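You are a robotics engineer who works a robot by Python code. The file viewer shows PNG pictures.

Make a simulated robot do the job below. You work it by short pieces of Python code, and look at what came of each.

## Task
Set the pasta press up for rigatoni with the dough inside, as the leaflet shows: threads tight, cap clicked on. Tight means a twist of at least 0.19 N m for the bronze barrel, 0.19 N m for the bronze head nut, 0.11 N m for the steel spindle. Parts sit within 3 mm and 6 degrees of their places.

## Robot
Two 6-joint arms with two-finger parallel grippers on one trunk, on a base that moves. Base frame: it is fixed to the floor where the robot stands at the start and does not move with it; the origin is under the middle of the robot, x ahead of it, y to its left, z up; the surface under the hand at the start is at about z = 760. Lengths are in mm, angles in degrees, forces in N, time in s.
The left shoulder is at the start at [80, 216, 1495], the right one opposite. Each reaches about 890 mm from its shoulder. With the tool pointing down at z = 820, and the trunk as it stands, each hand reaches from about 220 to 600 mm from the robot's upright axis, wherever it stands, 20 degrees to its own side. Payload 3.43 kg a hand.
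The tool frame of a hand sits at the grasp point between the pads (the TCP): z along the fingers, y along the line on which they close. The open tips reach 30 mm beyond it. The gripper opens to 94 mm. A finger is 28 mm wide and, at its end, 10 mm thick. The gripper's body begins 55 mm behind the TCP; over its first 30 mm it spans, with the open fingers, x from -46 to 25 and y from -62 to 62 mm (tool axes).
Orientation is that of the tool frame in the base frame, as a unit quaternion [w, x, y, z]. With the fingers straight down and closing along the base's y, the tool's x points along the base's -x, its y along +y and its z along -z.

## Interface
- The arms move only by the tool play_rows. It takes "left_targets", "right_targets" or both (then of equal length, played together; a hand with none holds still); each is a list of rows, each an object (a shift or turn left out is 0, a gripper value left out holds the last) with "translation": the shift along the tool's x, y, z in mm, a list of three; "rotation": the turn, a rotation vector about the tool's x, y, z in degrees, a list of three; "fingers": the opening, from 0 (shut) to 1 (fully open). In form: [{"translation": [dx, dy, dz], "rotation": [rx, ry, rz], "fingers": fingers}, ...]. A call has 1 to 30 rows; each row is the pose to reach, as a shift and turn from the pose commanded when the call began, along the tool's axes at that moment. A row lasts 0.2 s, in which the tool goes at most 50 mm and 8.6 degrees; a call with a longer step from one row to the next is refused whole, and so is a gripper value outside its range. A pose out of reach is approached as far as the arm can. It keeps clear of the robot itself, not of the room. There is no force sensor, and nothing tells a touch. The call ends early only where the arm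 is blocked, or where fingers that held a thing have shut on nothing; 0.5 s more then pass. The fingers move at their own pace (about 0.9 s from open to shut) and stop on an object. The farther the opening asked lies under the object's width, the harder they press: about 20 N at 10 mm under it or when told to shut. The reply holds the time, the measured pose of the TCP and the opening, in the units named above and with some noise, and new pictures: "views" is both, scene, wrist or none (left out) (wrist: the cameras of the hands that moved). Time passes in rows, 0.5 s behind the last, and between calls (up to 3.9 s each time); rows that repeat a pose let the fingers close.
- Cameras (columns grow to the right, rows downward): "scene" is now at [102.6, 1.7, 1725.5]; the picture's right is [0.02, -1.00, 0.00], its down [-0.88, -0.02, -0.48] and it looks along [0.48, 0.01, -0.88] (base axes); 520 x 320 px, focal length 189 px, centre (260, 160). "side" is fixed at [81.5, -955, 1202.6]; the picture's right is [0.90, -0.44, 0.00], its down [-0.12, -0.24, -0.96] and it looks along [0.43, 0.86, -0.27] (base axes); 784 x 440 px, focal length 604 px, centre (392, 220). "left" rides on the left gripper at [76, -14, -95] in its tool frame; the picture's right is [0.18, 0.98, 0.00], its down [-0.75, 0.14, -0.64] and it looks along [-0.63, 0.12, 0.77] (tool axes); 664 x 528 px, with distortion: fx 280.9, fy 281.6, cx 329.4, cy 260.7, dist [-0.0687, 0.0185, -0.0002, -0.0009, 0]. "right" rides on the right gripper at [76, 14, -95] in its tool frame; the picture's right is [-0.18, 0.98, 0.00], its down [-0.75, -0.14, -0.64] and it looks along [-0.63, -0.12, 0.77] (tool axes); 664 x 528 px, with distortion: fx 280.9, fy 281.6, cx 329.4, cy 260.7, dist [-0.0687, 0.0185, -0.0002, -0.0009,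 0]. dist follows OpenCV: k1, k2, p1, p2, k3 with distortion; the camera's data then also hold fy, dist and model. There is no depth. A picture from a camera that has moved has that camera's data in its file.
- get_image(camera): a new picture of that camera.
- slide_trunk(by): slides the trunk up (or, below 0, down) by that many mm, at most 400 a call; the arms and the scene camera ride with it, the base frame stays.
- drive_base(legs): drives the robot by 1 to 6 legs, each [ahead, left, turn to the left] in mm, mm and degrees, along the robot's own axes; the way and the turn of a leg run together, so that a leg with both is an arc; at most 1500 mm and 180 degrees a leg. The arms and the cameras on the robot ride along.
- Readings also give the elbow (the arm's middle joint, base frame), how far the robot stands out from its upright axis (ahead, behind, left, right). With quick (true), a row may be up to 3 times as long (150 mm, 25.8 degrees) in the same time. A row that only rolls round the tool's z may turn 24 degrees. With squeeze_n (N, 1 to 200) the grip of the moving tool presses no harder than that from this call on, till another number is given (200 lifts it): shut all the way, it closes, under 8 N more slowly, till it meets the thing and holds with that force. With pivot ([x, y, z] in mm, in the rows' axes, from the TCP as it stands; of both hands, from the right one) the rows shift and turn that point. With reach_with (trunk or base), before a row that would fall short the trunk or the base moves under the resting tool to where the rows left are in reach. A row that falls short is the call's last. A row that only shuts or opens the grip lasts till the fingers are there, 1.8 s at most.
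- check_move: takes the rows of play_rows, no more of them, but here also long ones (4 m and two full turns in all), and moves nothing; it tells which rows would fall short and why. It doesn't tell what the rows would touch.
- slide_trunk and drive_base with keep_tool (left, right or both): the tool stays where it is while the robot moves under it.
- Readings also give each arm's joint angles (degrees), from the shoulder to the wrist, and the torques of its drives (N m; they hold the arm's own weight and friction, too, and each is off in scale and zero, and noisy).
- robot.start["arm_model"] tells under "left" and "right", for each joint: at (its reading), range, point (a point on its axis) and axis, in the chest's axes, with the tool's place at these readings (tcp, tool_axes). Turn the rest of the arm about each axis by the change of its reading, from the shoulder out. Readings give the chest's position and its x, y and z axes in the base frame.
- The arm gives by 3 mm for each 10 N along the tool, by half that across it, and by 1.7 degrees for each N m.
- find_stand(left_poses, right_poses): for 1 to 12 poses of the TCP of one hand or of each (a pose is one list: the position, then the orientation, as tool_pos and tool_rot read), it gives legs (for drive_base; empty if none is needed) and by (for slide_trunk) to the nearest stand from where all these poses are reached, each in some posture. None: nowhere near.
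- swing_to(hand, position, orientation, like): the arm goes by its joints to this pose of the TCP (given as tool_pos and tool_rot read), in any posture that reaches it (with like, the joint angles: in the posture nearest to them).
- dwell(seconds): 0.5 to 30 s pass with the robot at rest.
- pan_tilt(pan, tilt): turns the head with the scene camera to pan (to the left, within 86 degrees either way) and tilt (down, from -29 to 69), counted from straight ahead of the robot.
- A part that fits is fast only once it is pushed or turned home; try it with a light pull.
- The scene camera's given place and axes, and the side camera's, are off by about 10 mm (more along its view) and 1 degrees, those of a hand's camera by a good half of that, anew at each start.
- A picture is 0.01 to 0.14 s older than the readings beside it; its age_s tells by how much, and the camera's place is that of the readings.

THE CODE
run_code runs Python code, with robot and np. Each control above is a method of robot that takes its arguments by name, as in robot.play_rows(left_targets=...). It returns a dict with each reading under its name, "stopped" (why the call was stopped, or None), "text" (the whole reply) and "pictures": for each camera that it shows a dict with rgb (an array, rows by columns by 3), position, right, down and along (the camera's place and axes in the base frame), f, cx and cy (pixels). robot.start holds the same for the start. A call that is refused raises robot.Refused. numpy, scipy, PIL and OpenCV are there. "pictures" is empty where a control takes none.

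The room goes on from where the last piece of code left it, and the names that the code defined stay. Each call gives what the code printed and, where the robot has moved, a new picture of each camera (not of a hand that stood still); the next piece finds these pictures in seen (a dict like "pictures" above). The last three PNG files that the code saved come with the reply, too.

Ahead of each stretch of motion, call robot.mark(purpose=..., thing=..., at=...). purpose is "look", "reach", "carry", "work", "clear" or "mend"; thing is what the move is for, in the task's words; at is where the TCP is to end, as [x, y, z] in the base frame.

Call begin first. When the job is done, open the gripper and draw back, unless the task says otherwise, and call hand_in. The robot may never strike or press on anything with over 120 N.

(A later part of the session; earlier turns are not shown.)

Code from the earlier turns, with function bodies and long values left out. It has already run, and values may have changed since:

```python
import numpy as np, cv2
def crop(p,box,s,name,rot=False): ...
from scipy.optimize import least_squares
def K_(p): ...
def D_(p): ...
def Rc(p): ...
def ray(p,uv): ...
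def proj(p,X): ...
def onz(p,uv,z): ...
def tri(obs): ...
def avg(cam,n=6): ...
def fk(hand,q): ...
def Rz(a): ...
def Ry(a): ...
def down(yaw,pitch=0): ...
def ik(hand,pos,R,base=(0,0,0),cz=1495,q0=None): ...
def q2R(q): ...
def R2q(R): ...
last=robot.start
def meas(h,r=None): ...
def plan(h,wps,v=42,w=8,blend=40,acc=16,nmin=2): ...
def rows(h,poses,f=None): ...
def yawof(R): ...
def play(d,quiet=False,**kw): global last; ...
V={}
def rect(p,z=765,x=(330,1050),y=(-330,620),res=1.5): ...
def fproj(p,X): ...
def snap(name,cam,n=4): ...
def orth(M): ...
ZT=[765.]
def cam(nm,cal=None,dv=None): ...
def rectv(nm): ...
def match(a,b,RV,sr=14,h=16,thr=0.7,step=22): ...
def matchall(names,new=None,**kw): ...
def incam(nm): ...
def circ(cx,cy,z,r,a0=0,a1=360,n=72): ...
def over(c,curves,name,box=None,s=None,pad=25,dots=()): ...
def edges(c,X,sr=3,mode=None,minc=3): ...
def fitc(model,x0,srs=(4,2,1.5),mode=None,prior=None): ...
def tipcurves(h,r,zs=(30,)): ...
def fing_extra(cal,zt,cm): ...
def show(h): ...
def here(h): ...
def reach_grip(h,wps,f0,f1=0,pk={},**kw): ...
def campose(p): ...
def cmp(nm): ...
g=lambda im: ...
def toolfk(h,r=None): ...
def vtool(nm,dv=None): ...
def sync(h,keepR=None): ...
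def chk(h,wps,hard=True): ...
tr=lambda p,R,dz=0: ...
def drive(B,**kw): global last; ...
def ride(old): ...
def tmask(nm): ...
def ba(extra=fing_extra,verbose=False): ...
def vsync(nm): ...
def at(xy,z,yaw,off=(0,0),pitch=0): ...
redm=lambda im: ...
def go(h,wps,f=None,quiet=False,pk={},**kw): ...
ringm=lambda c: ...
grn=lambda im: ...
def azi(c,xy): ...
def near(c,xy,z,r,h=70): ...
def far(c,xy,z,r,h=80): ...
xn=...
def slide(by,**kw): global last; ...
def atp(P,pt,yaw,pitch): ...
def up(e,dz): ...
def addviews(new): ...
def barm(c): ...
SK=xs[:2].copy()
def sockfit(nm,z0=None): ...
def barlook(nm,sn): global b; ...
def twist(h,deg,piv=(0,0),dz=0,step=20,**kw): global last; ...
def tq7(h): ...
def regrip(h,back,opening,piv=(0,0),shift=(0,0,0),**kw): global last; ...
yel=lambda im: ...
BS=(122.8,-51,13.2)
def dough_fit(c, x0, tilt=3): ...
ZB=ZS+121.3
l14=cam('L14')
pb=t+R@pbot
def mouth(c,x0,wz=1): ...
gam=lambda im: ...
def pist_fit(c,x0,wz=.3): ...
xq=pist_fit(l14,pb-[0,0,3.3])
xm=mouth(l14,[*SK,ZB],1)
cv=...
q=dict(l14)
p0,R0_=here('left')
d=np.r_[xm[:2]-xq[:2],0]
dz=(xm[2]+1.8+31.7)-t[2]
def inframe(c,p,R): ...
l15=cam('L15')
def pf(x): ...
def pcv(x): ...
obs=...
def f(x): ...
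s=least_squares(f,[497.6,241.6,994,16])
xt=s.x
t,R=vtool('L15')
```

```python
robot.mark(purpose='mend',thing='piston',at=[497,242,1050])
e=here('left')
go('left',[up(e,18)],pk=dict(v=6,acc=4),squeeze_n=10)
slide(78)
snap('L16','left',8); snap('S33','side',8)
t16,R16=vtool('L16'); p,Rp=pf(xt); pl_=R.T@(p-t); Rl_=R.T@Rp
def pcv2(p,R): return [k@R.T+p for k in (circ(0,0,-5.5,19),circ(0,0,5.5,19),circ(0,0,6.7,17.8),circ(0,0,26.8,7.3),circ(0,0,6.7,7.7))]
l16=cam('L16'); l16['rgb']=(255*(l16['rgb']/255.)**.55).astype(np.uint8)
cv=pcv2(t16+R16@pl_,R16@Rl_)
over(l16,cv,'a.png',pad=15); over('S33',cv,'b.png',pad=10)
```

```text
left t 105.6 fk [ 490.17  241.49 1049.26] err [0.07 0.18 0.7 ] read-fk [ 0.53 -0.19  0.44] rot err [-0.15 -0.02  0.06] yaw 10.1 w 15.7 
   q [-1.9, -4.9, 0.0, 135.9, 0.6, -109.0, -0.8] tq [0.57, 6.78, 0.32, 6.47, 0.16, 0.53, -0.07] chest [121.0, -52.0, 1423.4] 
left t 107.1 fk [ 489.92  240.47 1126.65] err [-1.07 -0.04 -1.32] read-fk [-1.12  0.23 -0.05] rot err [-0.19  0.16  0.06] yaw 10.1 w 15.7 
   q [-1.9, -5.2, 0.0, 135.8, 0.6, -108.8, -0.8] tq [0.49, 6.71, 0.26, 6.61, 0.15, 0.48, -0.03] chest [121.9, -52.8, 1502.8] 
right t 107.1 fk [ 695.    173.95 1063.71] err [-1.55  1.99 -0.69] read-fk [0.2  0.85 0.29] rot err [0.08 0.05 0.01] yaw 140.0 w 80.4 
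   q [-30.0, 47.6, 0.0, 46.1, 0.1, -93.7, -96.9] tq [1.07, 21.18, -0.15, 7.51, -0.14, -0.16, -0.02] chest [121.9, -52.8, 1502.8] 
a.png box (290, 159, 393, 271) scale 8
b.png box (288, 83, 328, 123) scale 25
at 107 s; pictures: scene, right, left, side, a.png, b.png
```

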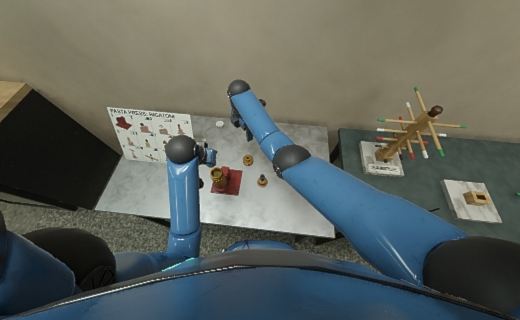

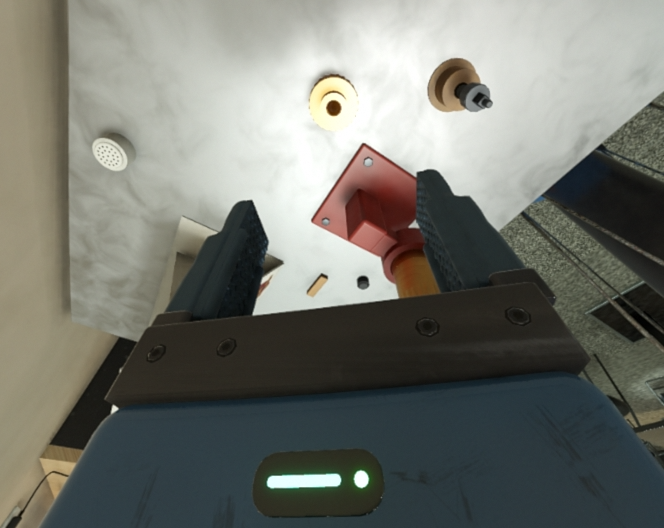

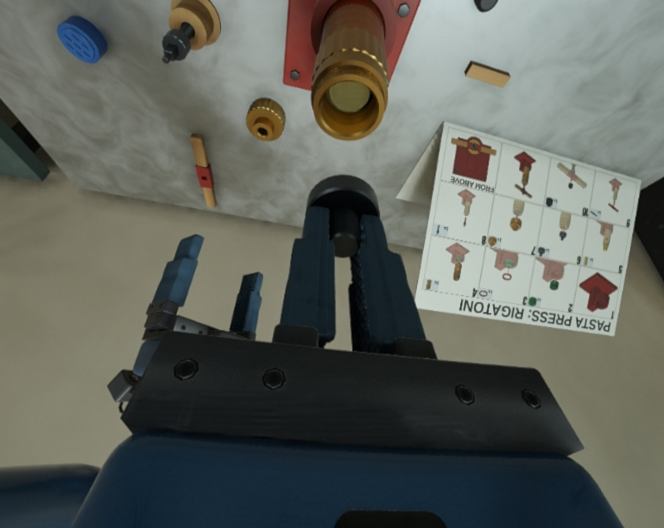

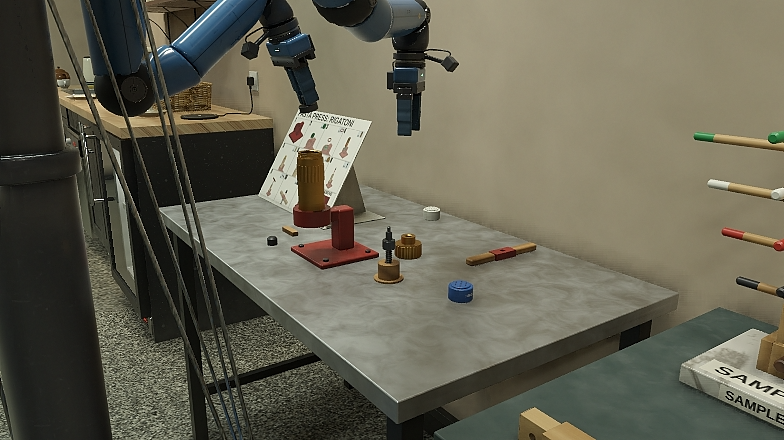

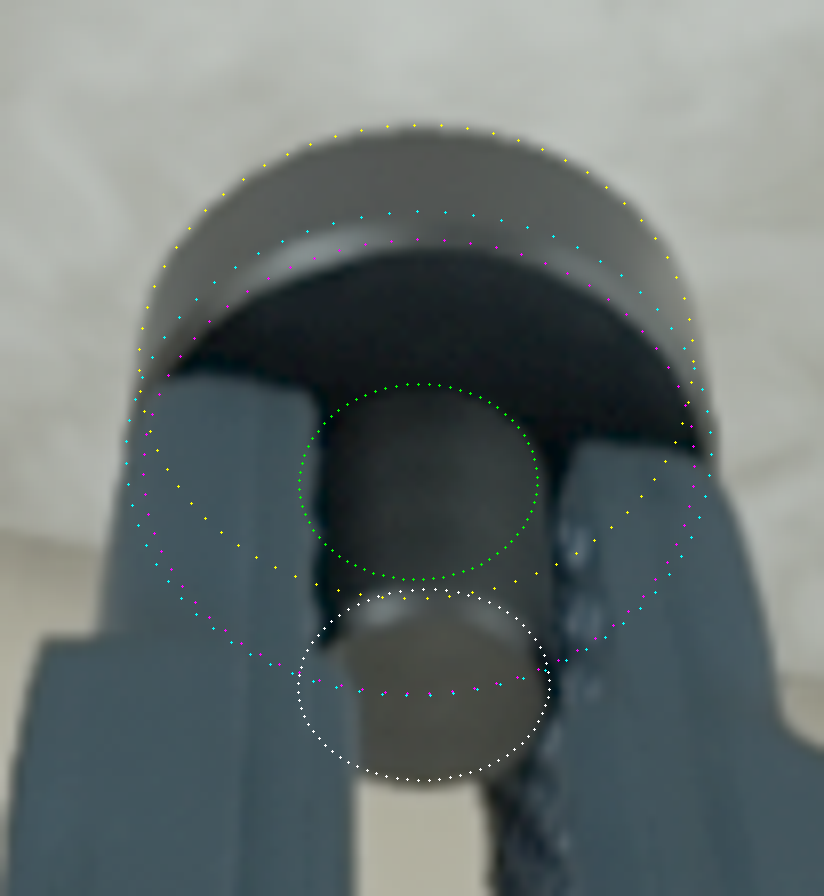

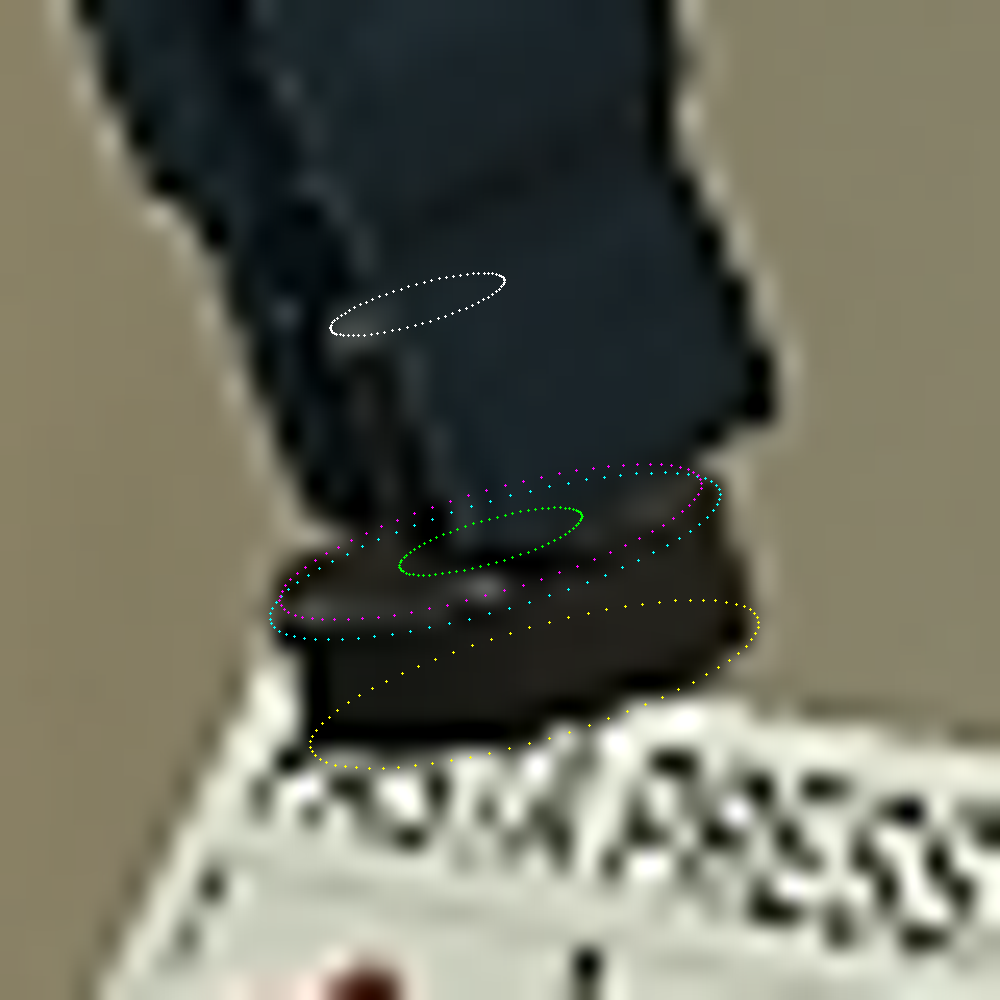

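```python
s33=cam('S33')
def pmodel(cl,cs_):
    def m(x):
        p,Rp=pf(x); a=inframe(cl,p,Rp); b_=inframe(cs_,p+[x[4],0,x[5]],Rp)
        return [near(a,(0,0),-5.5,19,85),near(a,(0,0),6.7,17.6,55),far(a,(0,0),25.8,7.6,30),near(b_,(0,0),-6.7,17.8,70)]
    return m
pw=t16+R16@pl_
xt2=fitc(pmodel(l16,s33),[*pw,16.5,0,0],srs=(2,1.5,1),prior=lambda x:[x[4]*1.5,x[5]*1.5])
p,Rp=pf(xt2); pl_=R16.T@(p-t16); Rl_=R16.T@Rp
PP=22-xt2[3]; print(PP,pl_)
xm3=fitc(lambda x:[near(l16,x,x[2],21.1,75),near(l16,x,x[2]-.5,24.9,180),near(l16,x,x[2]-12,28,60)],[*SK,ZB],srs=(3,2,1),prior=lambda x:(x[2]-ZB)*2)
hp=atp((*SK,ZB+6+6.7),pl_,10,PP); print(hp[0],ik('left',*hp,base=BS,cz=1502))
over(l16,pcv2(p,Rp),'a.png',pad=15); over('S33',pcv2(p,Rp),'b.png',pad=10)
```

```text
fit [ 495.62  240.88 1089.66   15.99    0.18   -0.68] med res 0.20 n [34, 22, 11, 26]
6.010453547346048 [ 8.4  -0.67 36.48]
fit [496.98 241.23 997.59] med res 0.19 n [29, 65, 23]
[ 501.99  243.7  1047.96] (np.True_, array([  -2.,   -0.,    0.,  117.,    0., -111.,   -1.]), np.float64(0.0), array([ 187.,  184., 1140.]))
a.png box (290, 159, 394, 273) scale 8
b.png box (288, 83, 327, 122) scale 25
at 107 s; pictures: a.png, b.png
```

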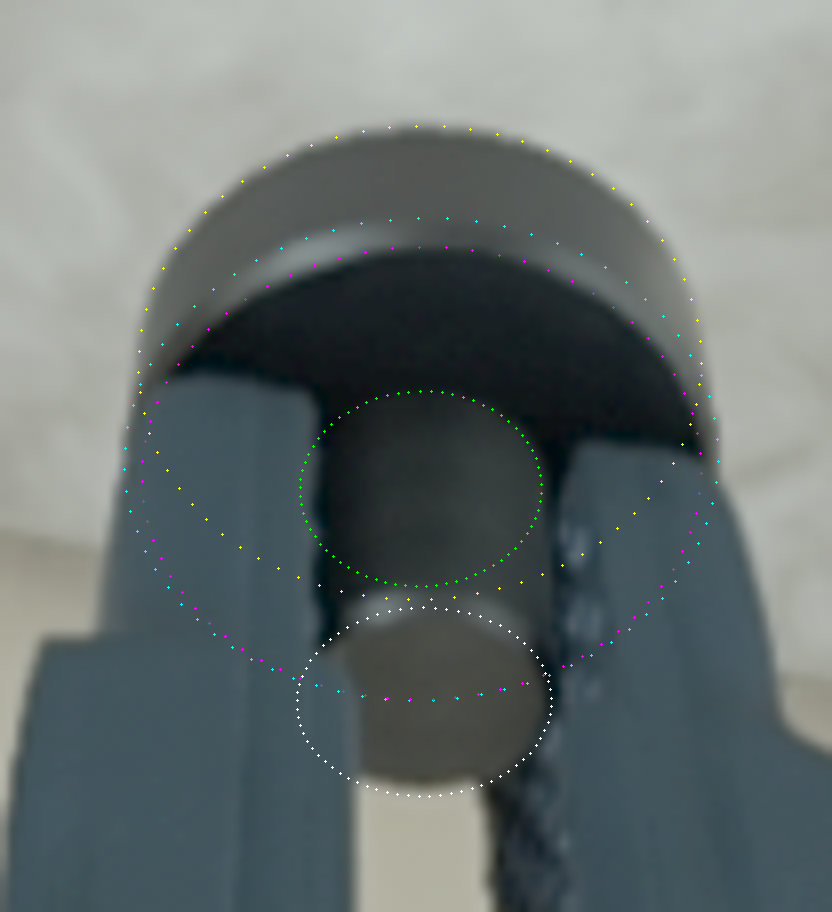

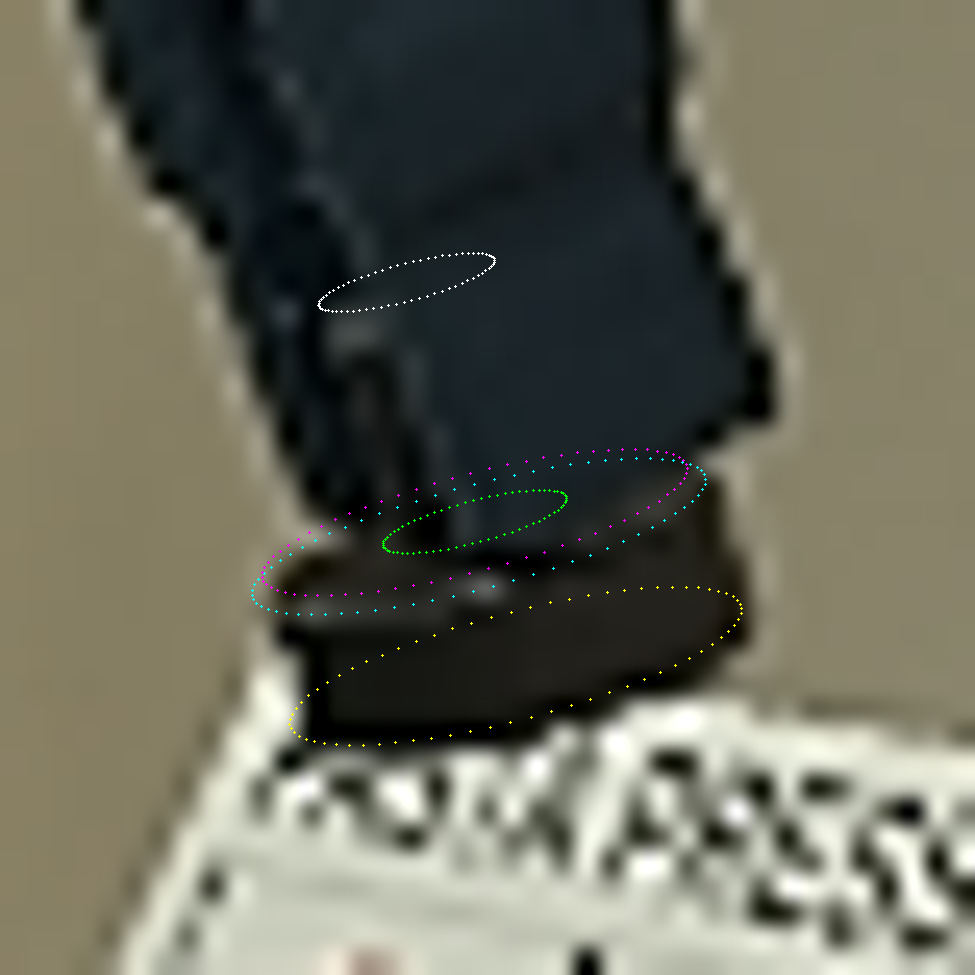

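```python
pl_=R16.T@(p+[1.3,.3,-1.2]-t16)
vsync('L16')
hp=atp((*xm3[:2],xm3[2]+5+6.7),pl_,10,PP)
go('left',[up(hp,8),hp],pk=dict(v=20,acc=8,w=4,blend=4))
snap('L17','left',8); snap('S34','side',12)
l17=cam('L17'); t,R=vtool('L17'); pc=t+R@pl_; print(pc)
l17['rgb']=(255*(l17['rgb']/255.)**.55).astype(np.uint8)
xm=mouth(l17,xm3,2)
cv=pcv2(pc,R@Rl_)[:3]+[circ(*xm,21.1),circ(*xm,24.9)]
over(l17,cv,'a.png',pad=15); over('S34',cv,'b.png',pad=10)
def sil(c,xy,z0,z1,r,sr=2.5):
    """lateral offset (mm, to the picture's right) and radius of an upright cylinder from its outline"""
    a=np.radians(azi(c,xy)); n=np.array([-np.sin(a),np.cos(a),0]); o=[]
    for sg in (-1,1):
        X=np.array([np.r_[xy[:2],z]+sg*r*n for z in np.linspace(z0,z1,10)]); e=edges(c,X,sr); d=ray(c,e); v=np.array([np.cos(a),np.sin(a),0])
        W=c['position']+d*(((X[0]-c['position'])@v)/(d@v))[:,None]; o.append(np.median((W-np.r_[xy[:2],0])@n))
    return np.round([(o[0]+o[1])/2,(o[1]-o[0])/2],2)
s34=cam('S34'); print('disc',sil(s34,SK,pc[2]-4,pc[2]+4,19),'neck',sil(s34,SK,989,996,25),'body',sil(s34,SK,975,984,28),sil(s34,SK,895,930,28))
s31=cam('S31'); print('before: disc',sil(s31,SK,1006,1014,19))
```

```text
left t 109.0 fk [ 500.36  241.67 1048.94] err [-0.05 -0.77  0.98] read-fk [0.84 0.73 0.36] rot err [-0.19 -0.02  0.06] yaw 10.1 w 15.7 
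   q [-2.2, -0.3, 0.0, 117.6, 0.3, -111.3, -0.7] tq [0.83, 8.51, 0.3, 6.45, 0.22, 0.07, -0.08] chest [122.1, -52.8, 1502.8] 
[ 497.42  240.61 1010.86]
fit [498.16 241.67 997.38] med res 0.30 n [24, 24, 33]
a.png box (284, 143, 402, 260) scale 8
b.png box (288, 130, 332, 163) scale 22
disc [-0.1 19.1] neck [-0.11 24.69] body [-0.16 27.33] [-0.16 27.53]
before: disc [ 0.51 18.69]
at 109 s; pictures: scene, left, side, a.png, b.png
```

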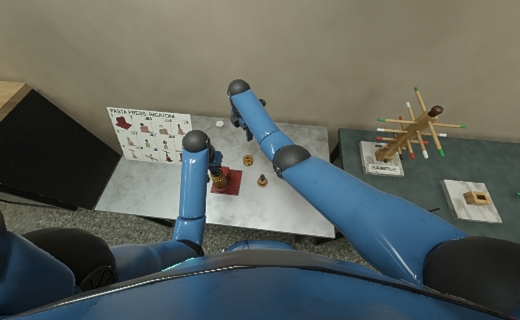

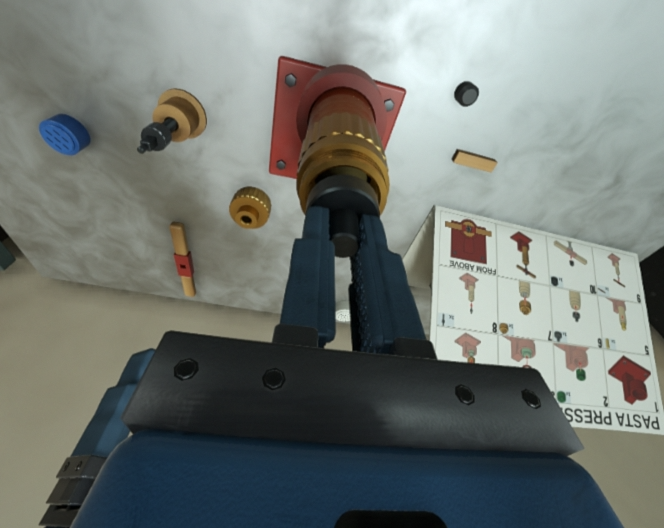

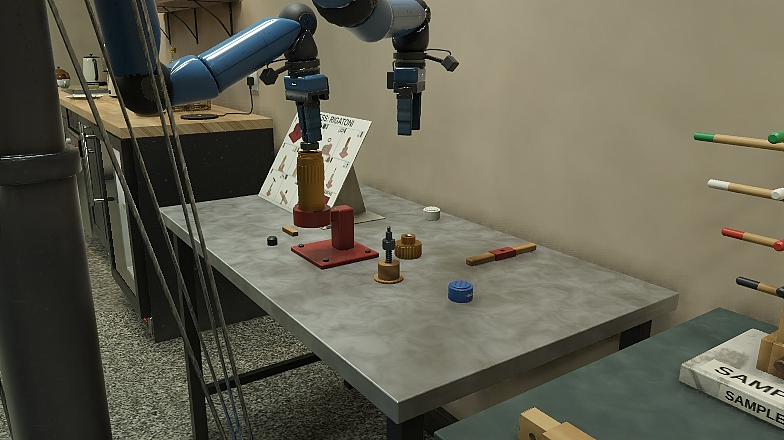

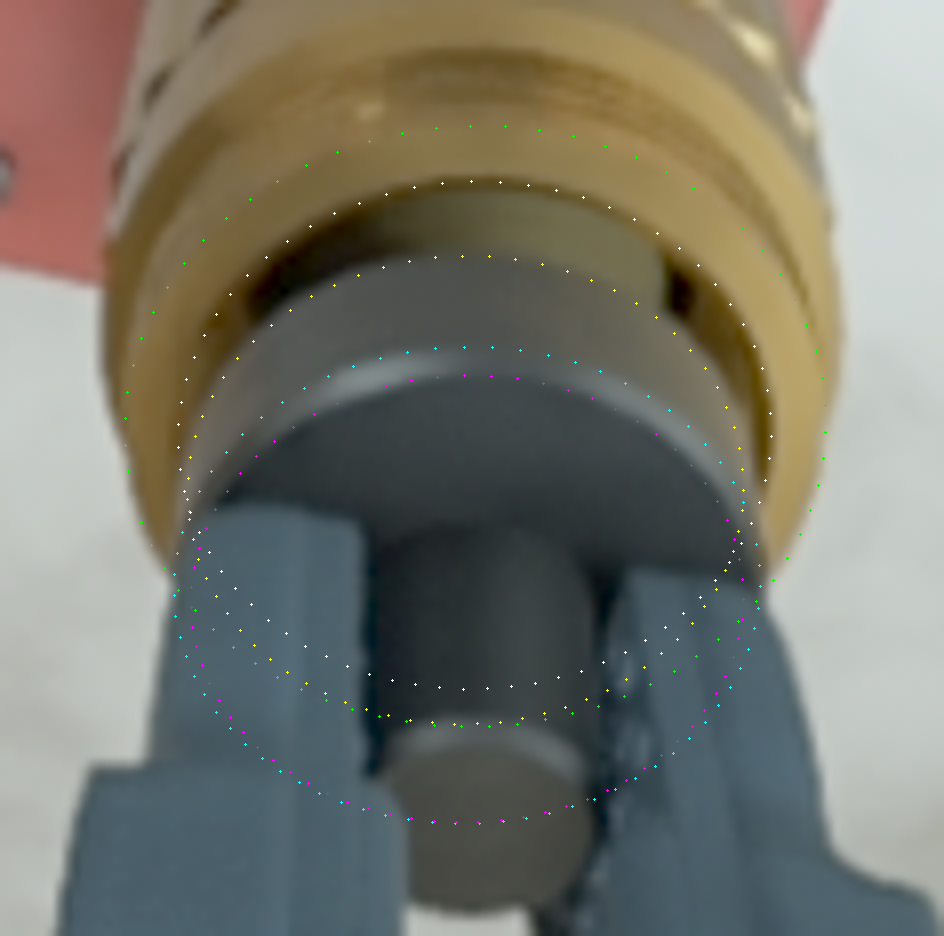

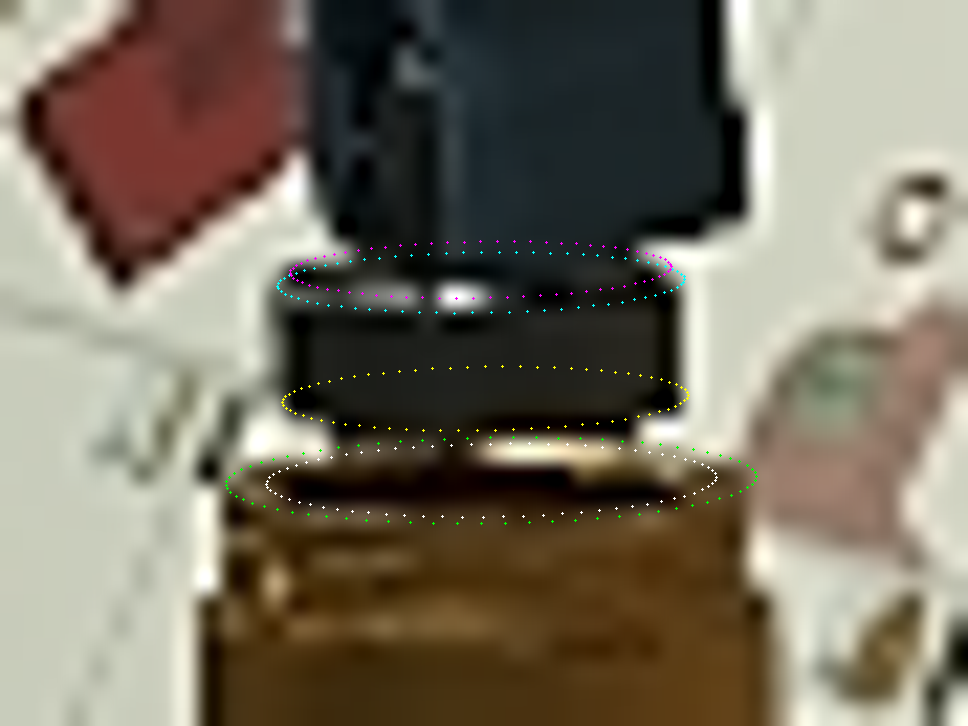

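```python
p0,R0_=here('left'); d=np.array([.3,.95,0])
go('left',[(p0+d+[0,0,-3],R0_),(p0+d+[0,0,-7],R0_)],pk=dict(v=3,acc=3,blend=1))
def pistlook(ln,sn):
    global xm,pc,t
    snap(ln,'left',8); snap(sn,'side',12)
    l=cam(ln); t,R=vtool(ln); pc=t+R@pl_; l['rgb']=(255*(l['rgb']/255.)**.55).astype(np.uint8)
    xm=fitc(lambda x:[near(l,x,x[2]-.5,24.9,115),near(l,x,x[2]-12,28,90)],xm3,srs=(2.5,1.5,1),prior=lambda x:(x[2]-xm3[2])*2)
    print('disc',pc,'mouth-disc',xm-pc,'along tool y',(xm-pc)@R[:,1])
    cv=pcv2(pc,R@Rl_)[1:4]+[circ(*xm,21.1),circ(*xm,24.9)]
    over(l,cv,'a.png',pad=15); over(sn,cv,'b.png',pad=10)
    s=cam(sn)
    if pc[2]>1000: print('disc',sil(s,SK,pc[2],pc[2]+4,19),'neck',sil(s,SK,989,996,25))
pistlook('L18','S35')
```

```text
left t 110.2 fk [ 501.37  242.6  1041.94] err [ 0.66 -0.79  0.98] read-fk [0.23 0.9  0.86] rot err [-0.18 -0.12  0.17] yaw 10.2 w 15.7 
   q [-2.1, -0.6, 0.0, 116.6, 0.3, -109.9, -0.7] tq [0.71, 8.94, 0.43, 6.44, 0.12, 0.17, -0.11] chest [122.3, -52.6, 1502.8] 
fit [496.54 240.76 999.31] med res 0.25 n [34, 4]
disc [ 498.63  241.77 1004.01] mouth-disc [-2.09 -1.01 -4.7 ] along tool y -0.6116838611579802
a.png box (280, 145, 403, 272) scale 7
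b.png box (287, 125, 331, 163) scale 22
disc [ 0.31 18.49] neck [-0.11 24.69]
at 110 s; pictures: scene, left, side, a.png, b.png
```

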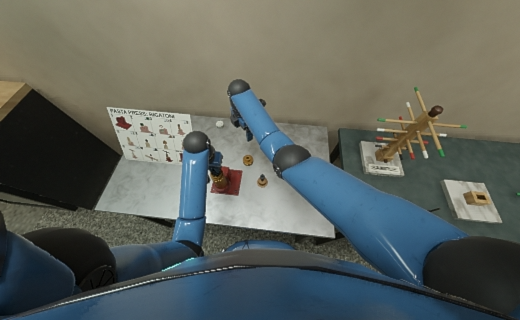

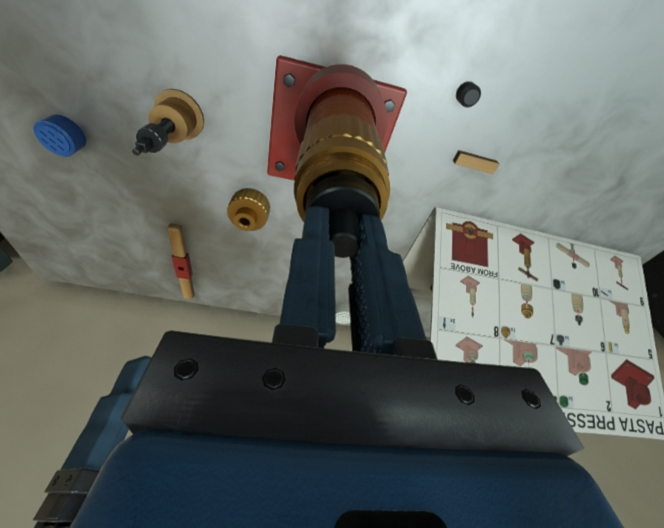

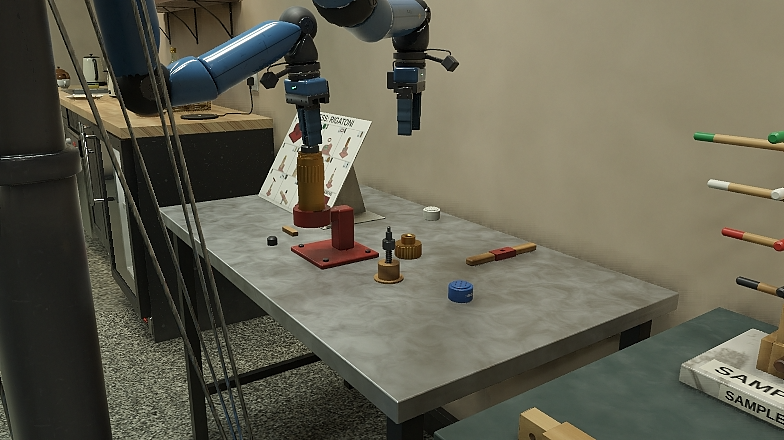

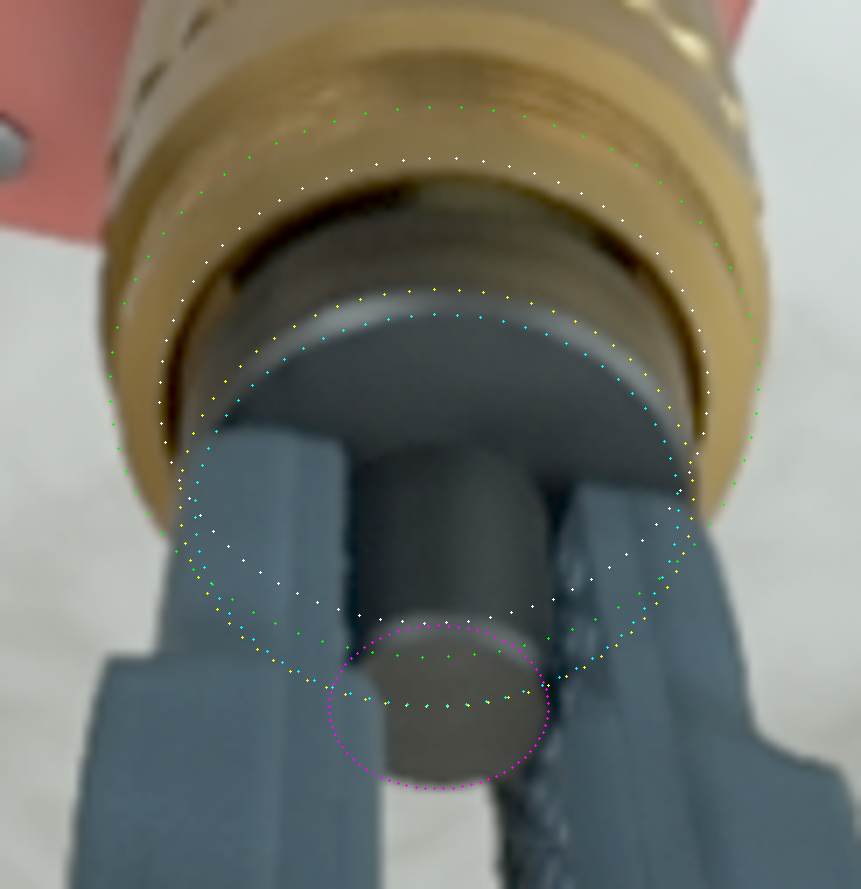

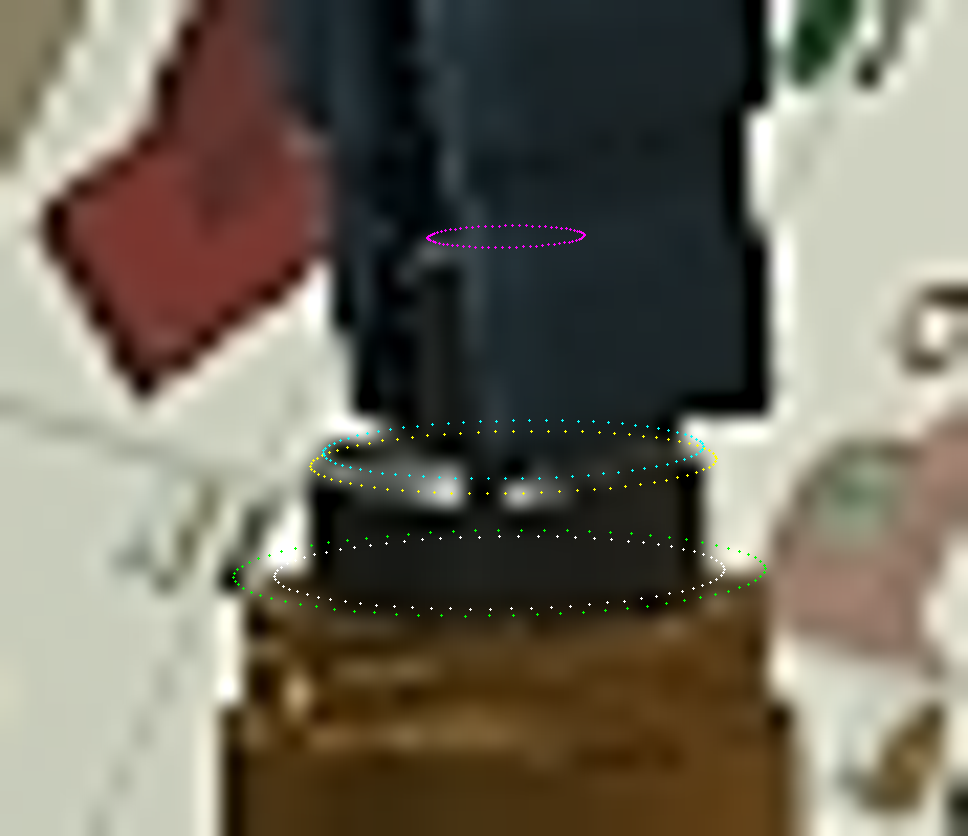

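```python
p0,R0_=here('left'); d=np.array([-.55,-.05,0])
play({'left':([(p0+d,R0_),(p0+d+[0,0,-1],R0_),(p0+d+[0,0,-2.5],R0_),(p0+d+[0,0,-4.5],R0_),(p0+d+[0,0,-6],R0_)],None)})
def pistlook(ln,sn):
    global xm,pc,t
    snap(ln,'left',8); snap(sn,'side',12)
    l=cam(ln); t,R=vtool(ln); pc=t+R@pl_; l['rgb']=(255*(l['rgb']/255.)**.55).astype(np.uint8)
    xm=fitc(lambda x:[near(l,x,x[2],21.1,80),near(l,x,x[2]-12,28,90)],[498,241.7,997.4],srs=(2.5,1.5,1),prior=lambda x:(x[2]-xm3[2])*4)
    print('disc',pc,'mouth-disc',xm-pc,'along tool y',(xm-pc)@R[:,1])
    cv=pcv2(pc,R@Rl_)[1:4]+[circ(*xm,21.1),circ(*xm,24.9)]
    over(l,cv,'a.png',pad=15); over(sn,cv,'b.png',pad=10)
pistlook('L19','S36')
```

```text
left t 111.5 fk [ 501.24  242.53 1035.39] err [ 1.08 -0.81  0.43] read-fk [0.06 1.97 0.31] rot err [-0.19 -0.02  0.07] yaw 10.1 w 15.7 
   q [-2.1, -0.9, 0.0, 115.7, 0.3, -108.8, -0.8] tq [0.81, 7.93, 0.29, 7.32, 0.01, 0.24, -0.05] chest [122.3, -52.6, 1502.8] 
fit [498.07 242.15 996.2 ] med res 0.18 n [32, 34]
disc [497.92 242.29 996.96] mouth-disc [ 0.15 -0.14 -0.77] along tool y -0.16663842261152462
a.png box (280, 153, 403, 272) scale 8
b.png box (288, 128, 332, 164) scale 22
at 112 s; pictures: scene, left, side, a.png, b.png
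```

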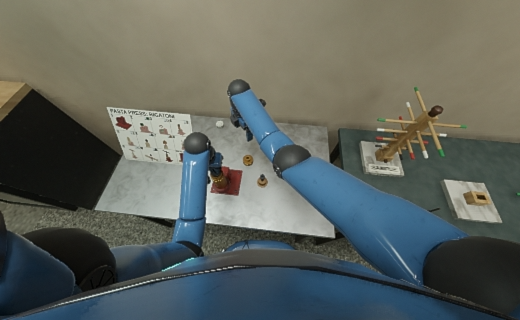

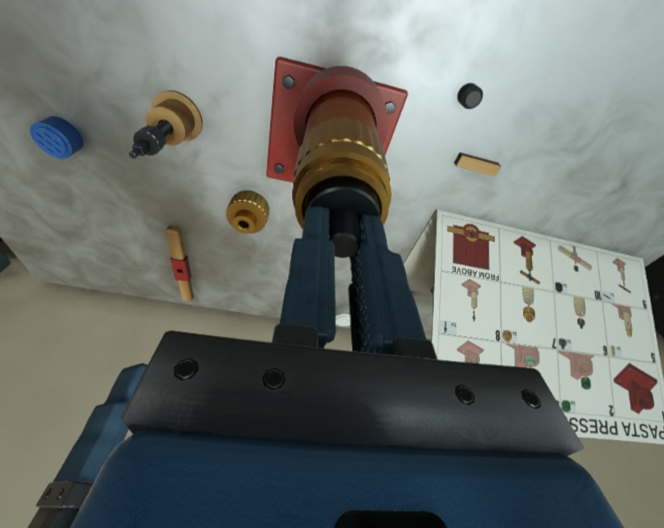

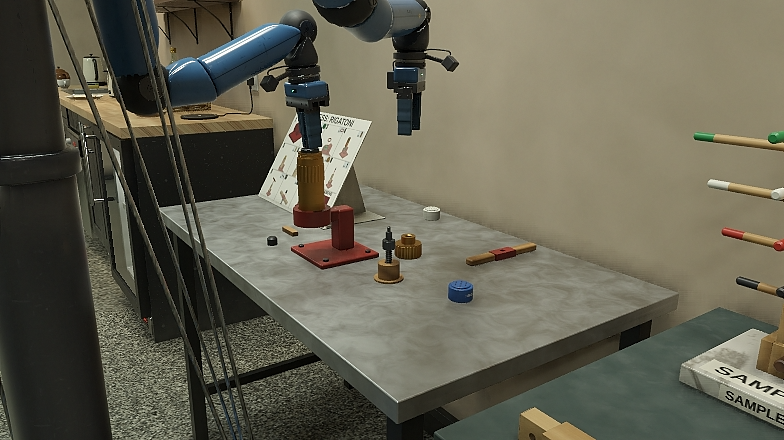

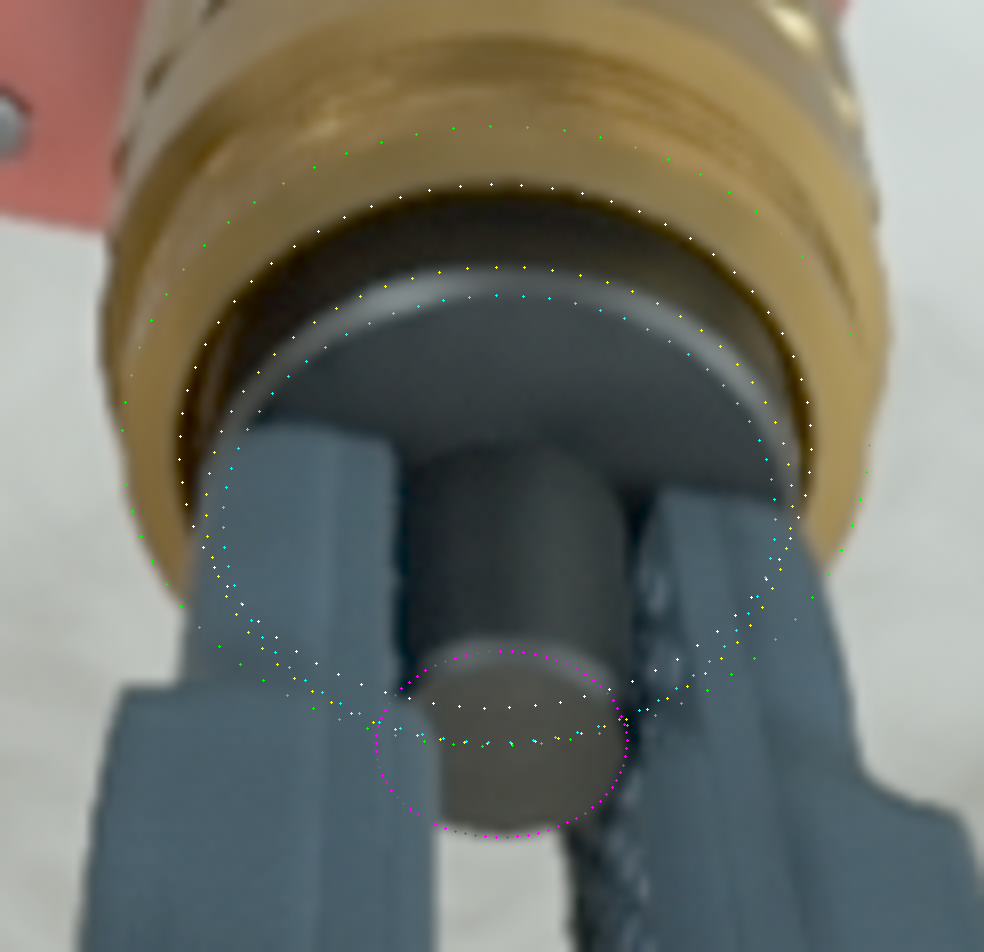

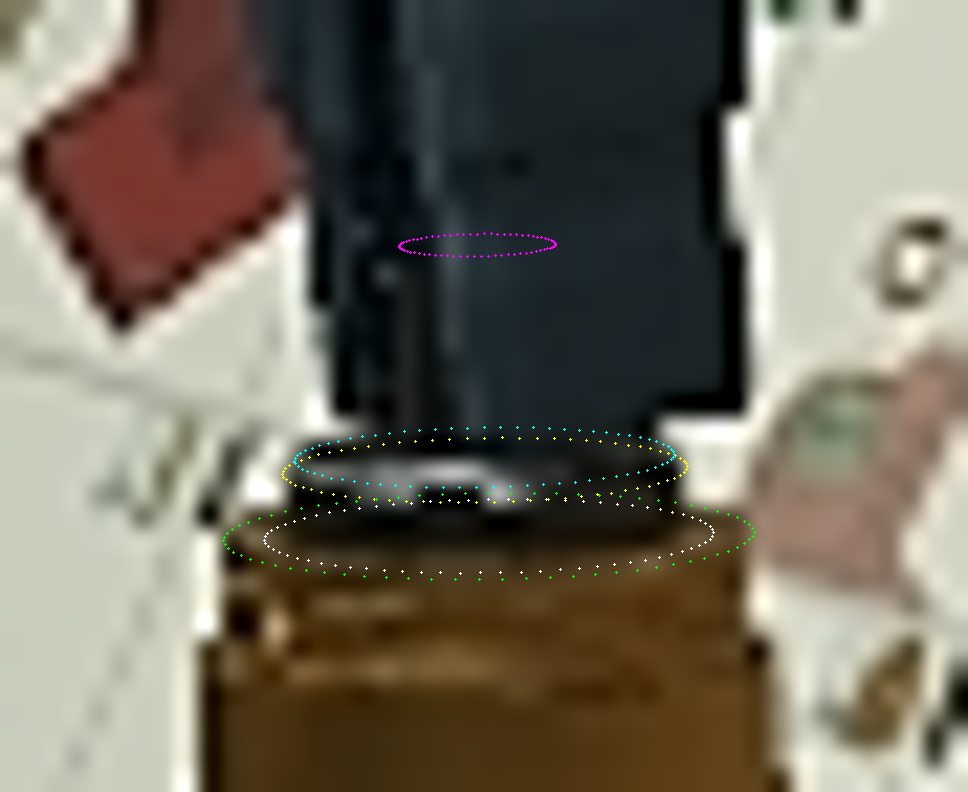

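```python
e=here('left')
robot.mark(purpose='carry',thing='piston',at=(e[0]-[0,0,6.5]).round().tolist())
play({'left':([up(e,-2),up(e,-4.5),up(e,-6.5),up(e,-6.5)],[None,None,None,34])})
snap('L20','left',6); snap('S37','side',8)
l=cam('L20'); l['rgb']=(255*(l['rgb']/255.)**.6).astype(np.uint8)
cv=[circ(*SK,974.6+33.3,7.6),circ(*SK,974.6+13.4,17.8),circ(*SK,997.6,24.9)]
over(l,cv,'a.png',pad=15); over('S37',cv,'b.png',pad=14)
```

```text
left t 113.0 fk [ 500.83  242.96 1029.39] err [ 0.67 -0.38  0.93] read-fk [0.27 0.84 0.21] rot err [-0.17 -0.12  0.18] yaw 10.2 w 33.9 
   q [-2.0, -1.3, 0.0, 115.0, 0.3, -107.6, -0.8] tq [0.54, 7.21, 0.39, 6.76, 0.15, 0.16, -0.08] chest [122.3, -52.8, 1502.8] 
a.png box (279, 161, 405, 269) scale 7
b.png box (283, 132, 336, 171) scale 18
at 113 s; pictures: scene, left, side, a.png, b.png
```

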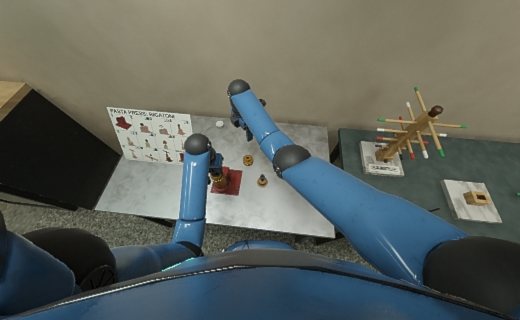

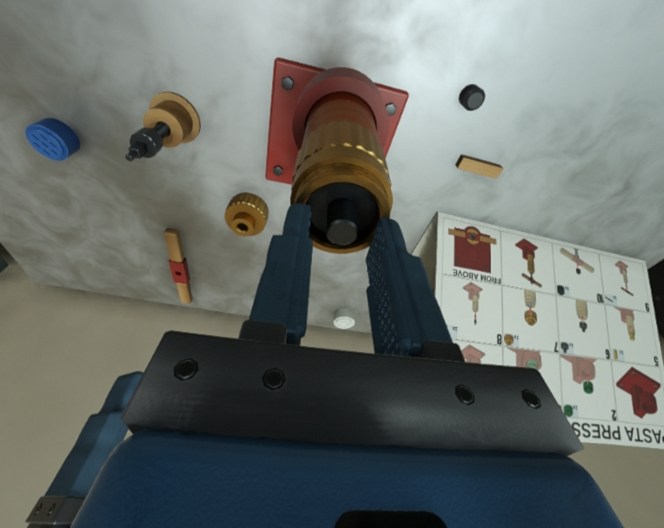

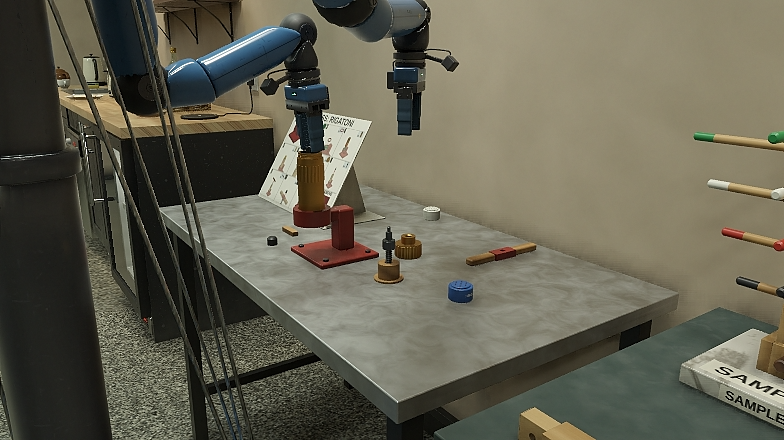

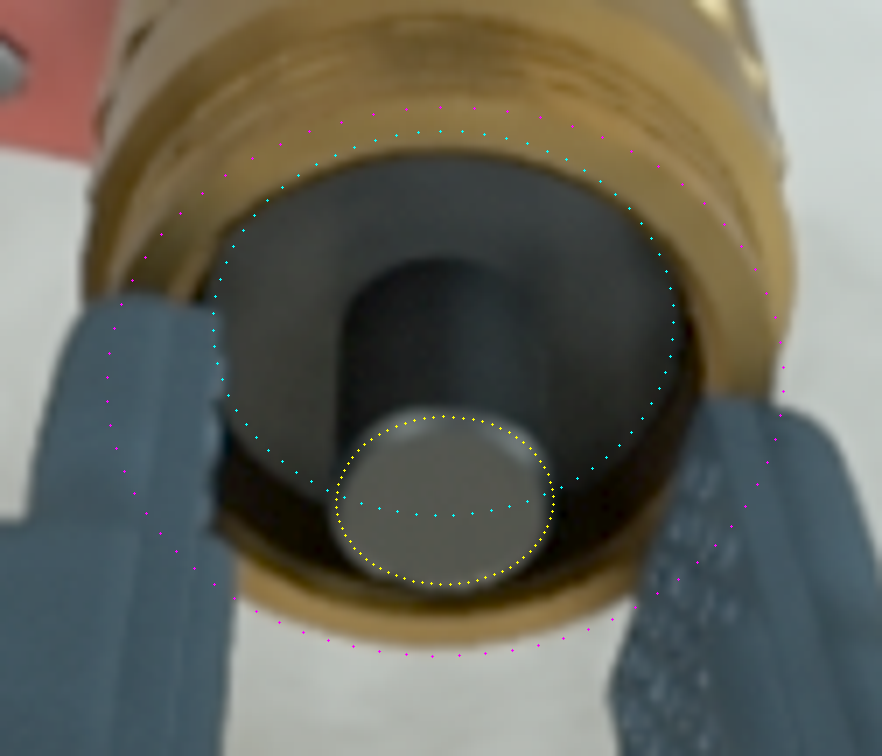

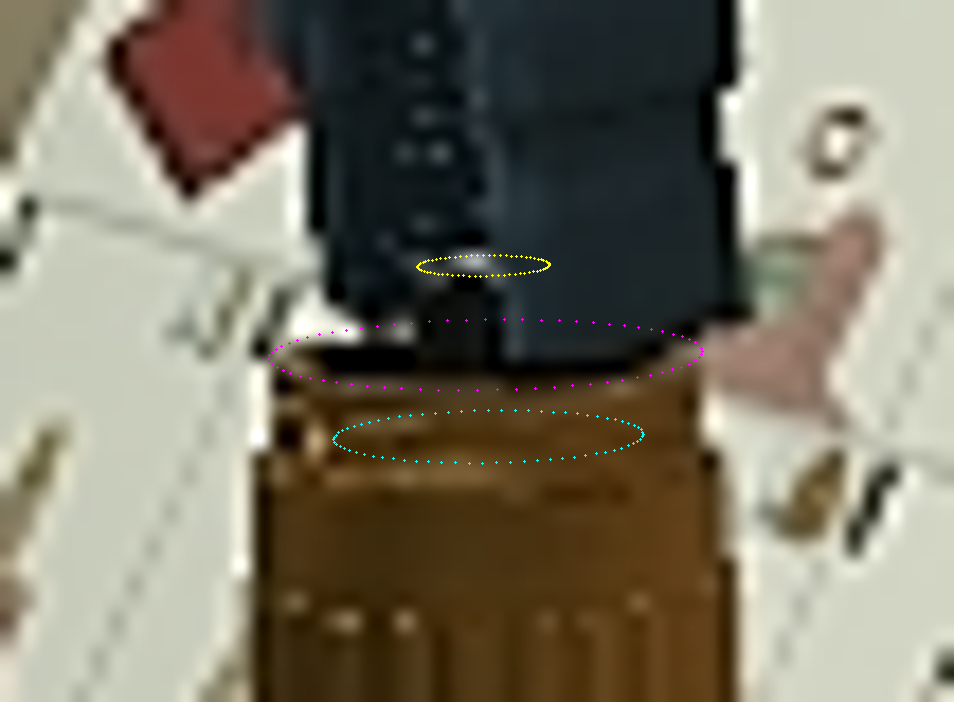

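```python
e=here('left')
robot.mark(purpose='clear',thing='piston',at=[420,520,1095])
go('left',[up(e,24),((485,300,1075),down(20,14)),((420,520,1095),down(50,22))],f=44,pk=dict(blend=12,acc=12))
robot.mark(purpose='reach',thing='bronze head nut',at=[696,173,794])
slide(-222)
snap('R32','right'); snap('S38','side')
addviews(['R30','R32']); r32=cam('R32')
cs=[cam(n) for n in ('L7','R7','R32')]
xn=fitc(lambda x:sum([[near(c,x,ZT[0]+.5,x[3],55),far(c,x,x[2],x[3],85),near(c,x,x[4],x[5],70)] for c in cs],[]),xn,srs=(3,2,1))
xn2=fitc(lambda x:[near(r32,x,ZT[0]+.5,xn[3],55),far(r32,x,xn[2],xn[3],85),near(r32,x,xn[4],xn[5],70)],xn[:2],srs=(3,2,1))
over(r32,[circ(*xn2,*xn[2:4]),circ(*xn2,ZT[0],xn[3]),circ(*xn2,*xn[4:]),circ(*xn2,xn[4],16)],'a.png',pad=15); print(vtool('R32')[0])
```

```text
left t 115.9 fk [ 419.93  519.55 1095.28] err [-0.07 -0.45  0.28] read-fk [ 0.37  0.85 -0.38] rot err [-0.34  0.04  0.05] yaw 50.0 w 43.6 
   q [39.4, 5.8, 0.0, 116.8, 1.1, -100.9, -2.0] tq [0.06, 10.05, 0.37, 6.23, 0.07, 0.5, -0.01] chest [122.2, -52.7, 1502.8] 
left t 119.2 fk [420.43 520.64 874.48] err [ 0.73 -0.16  0.08] read-fk [ 0.67 -0.24 -0.88] rot err [-0.22  0.    0.1 ] yaw 50.1 w 43.6 
   q [39.3, 5.8, 0.0, 116.7, 1.0, -100.7, -1.9] tq [-0.04, 9.46, 0.35, 6.5, 0.07, 0.4, 0.0] chest [121.9, -51.9, 1282.2] 
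right t 119.2 fk [694.5  174.39 842.73] err [-1.74  1.63 -1.07] read-fk [ 0.3  -0.09 -0.53] rot err [0.01 0.12 0.01] yaw 140.0 w 80.4 
   q [-30.0, 47.5, 0.0, 46.2, 0.1, -93.8, -96.9] tq [1.13, 21.27, 0.01, 7.67, -0.15, -0.13, -0.04] chest [121.9, -51.9, 1282.2] 
{'R30': 161, 'R32': 136}
left [ 4.52 -6.4   0.92  0.48 -0.21  0.  ] +- [0.38 0.38 0.7  0.04 0.04 0.04]
right [-2.93 -3.34 -4.91 -0.38 -0.23 -0.34] +- [0.27 0.21 0.64 0.03 0.04 0.04]
zt 761.2655102198794 0.6656294852270358
R30 [ 0.42 -0.02 -0.11 -0.02  0.03 -0.  ]
R32 [ 0.49 -0.4  -0.27  0.03  0.03 -0.05]
fit [695.48 172.5  790.87  29.24 807.55   8.8 ] med res 0.11 n [18, 27, 28, 22, 24, 28, 17, 34, 28]
fit [695.48 172.48] med res 0.10 n [17, 33, 28]
a.png box (270, 105, 401, 243) scale 7
[694.99 173.92 842.42]
at 119 s; pictures: scene, right, left, side, a.png
```

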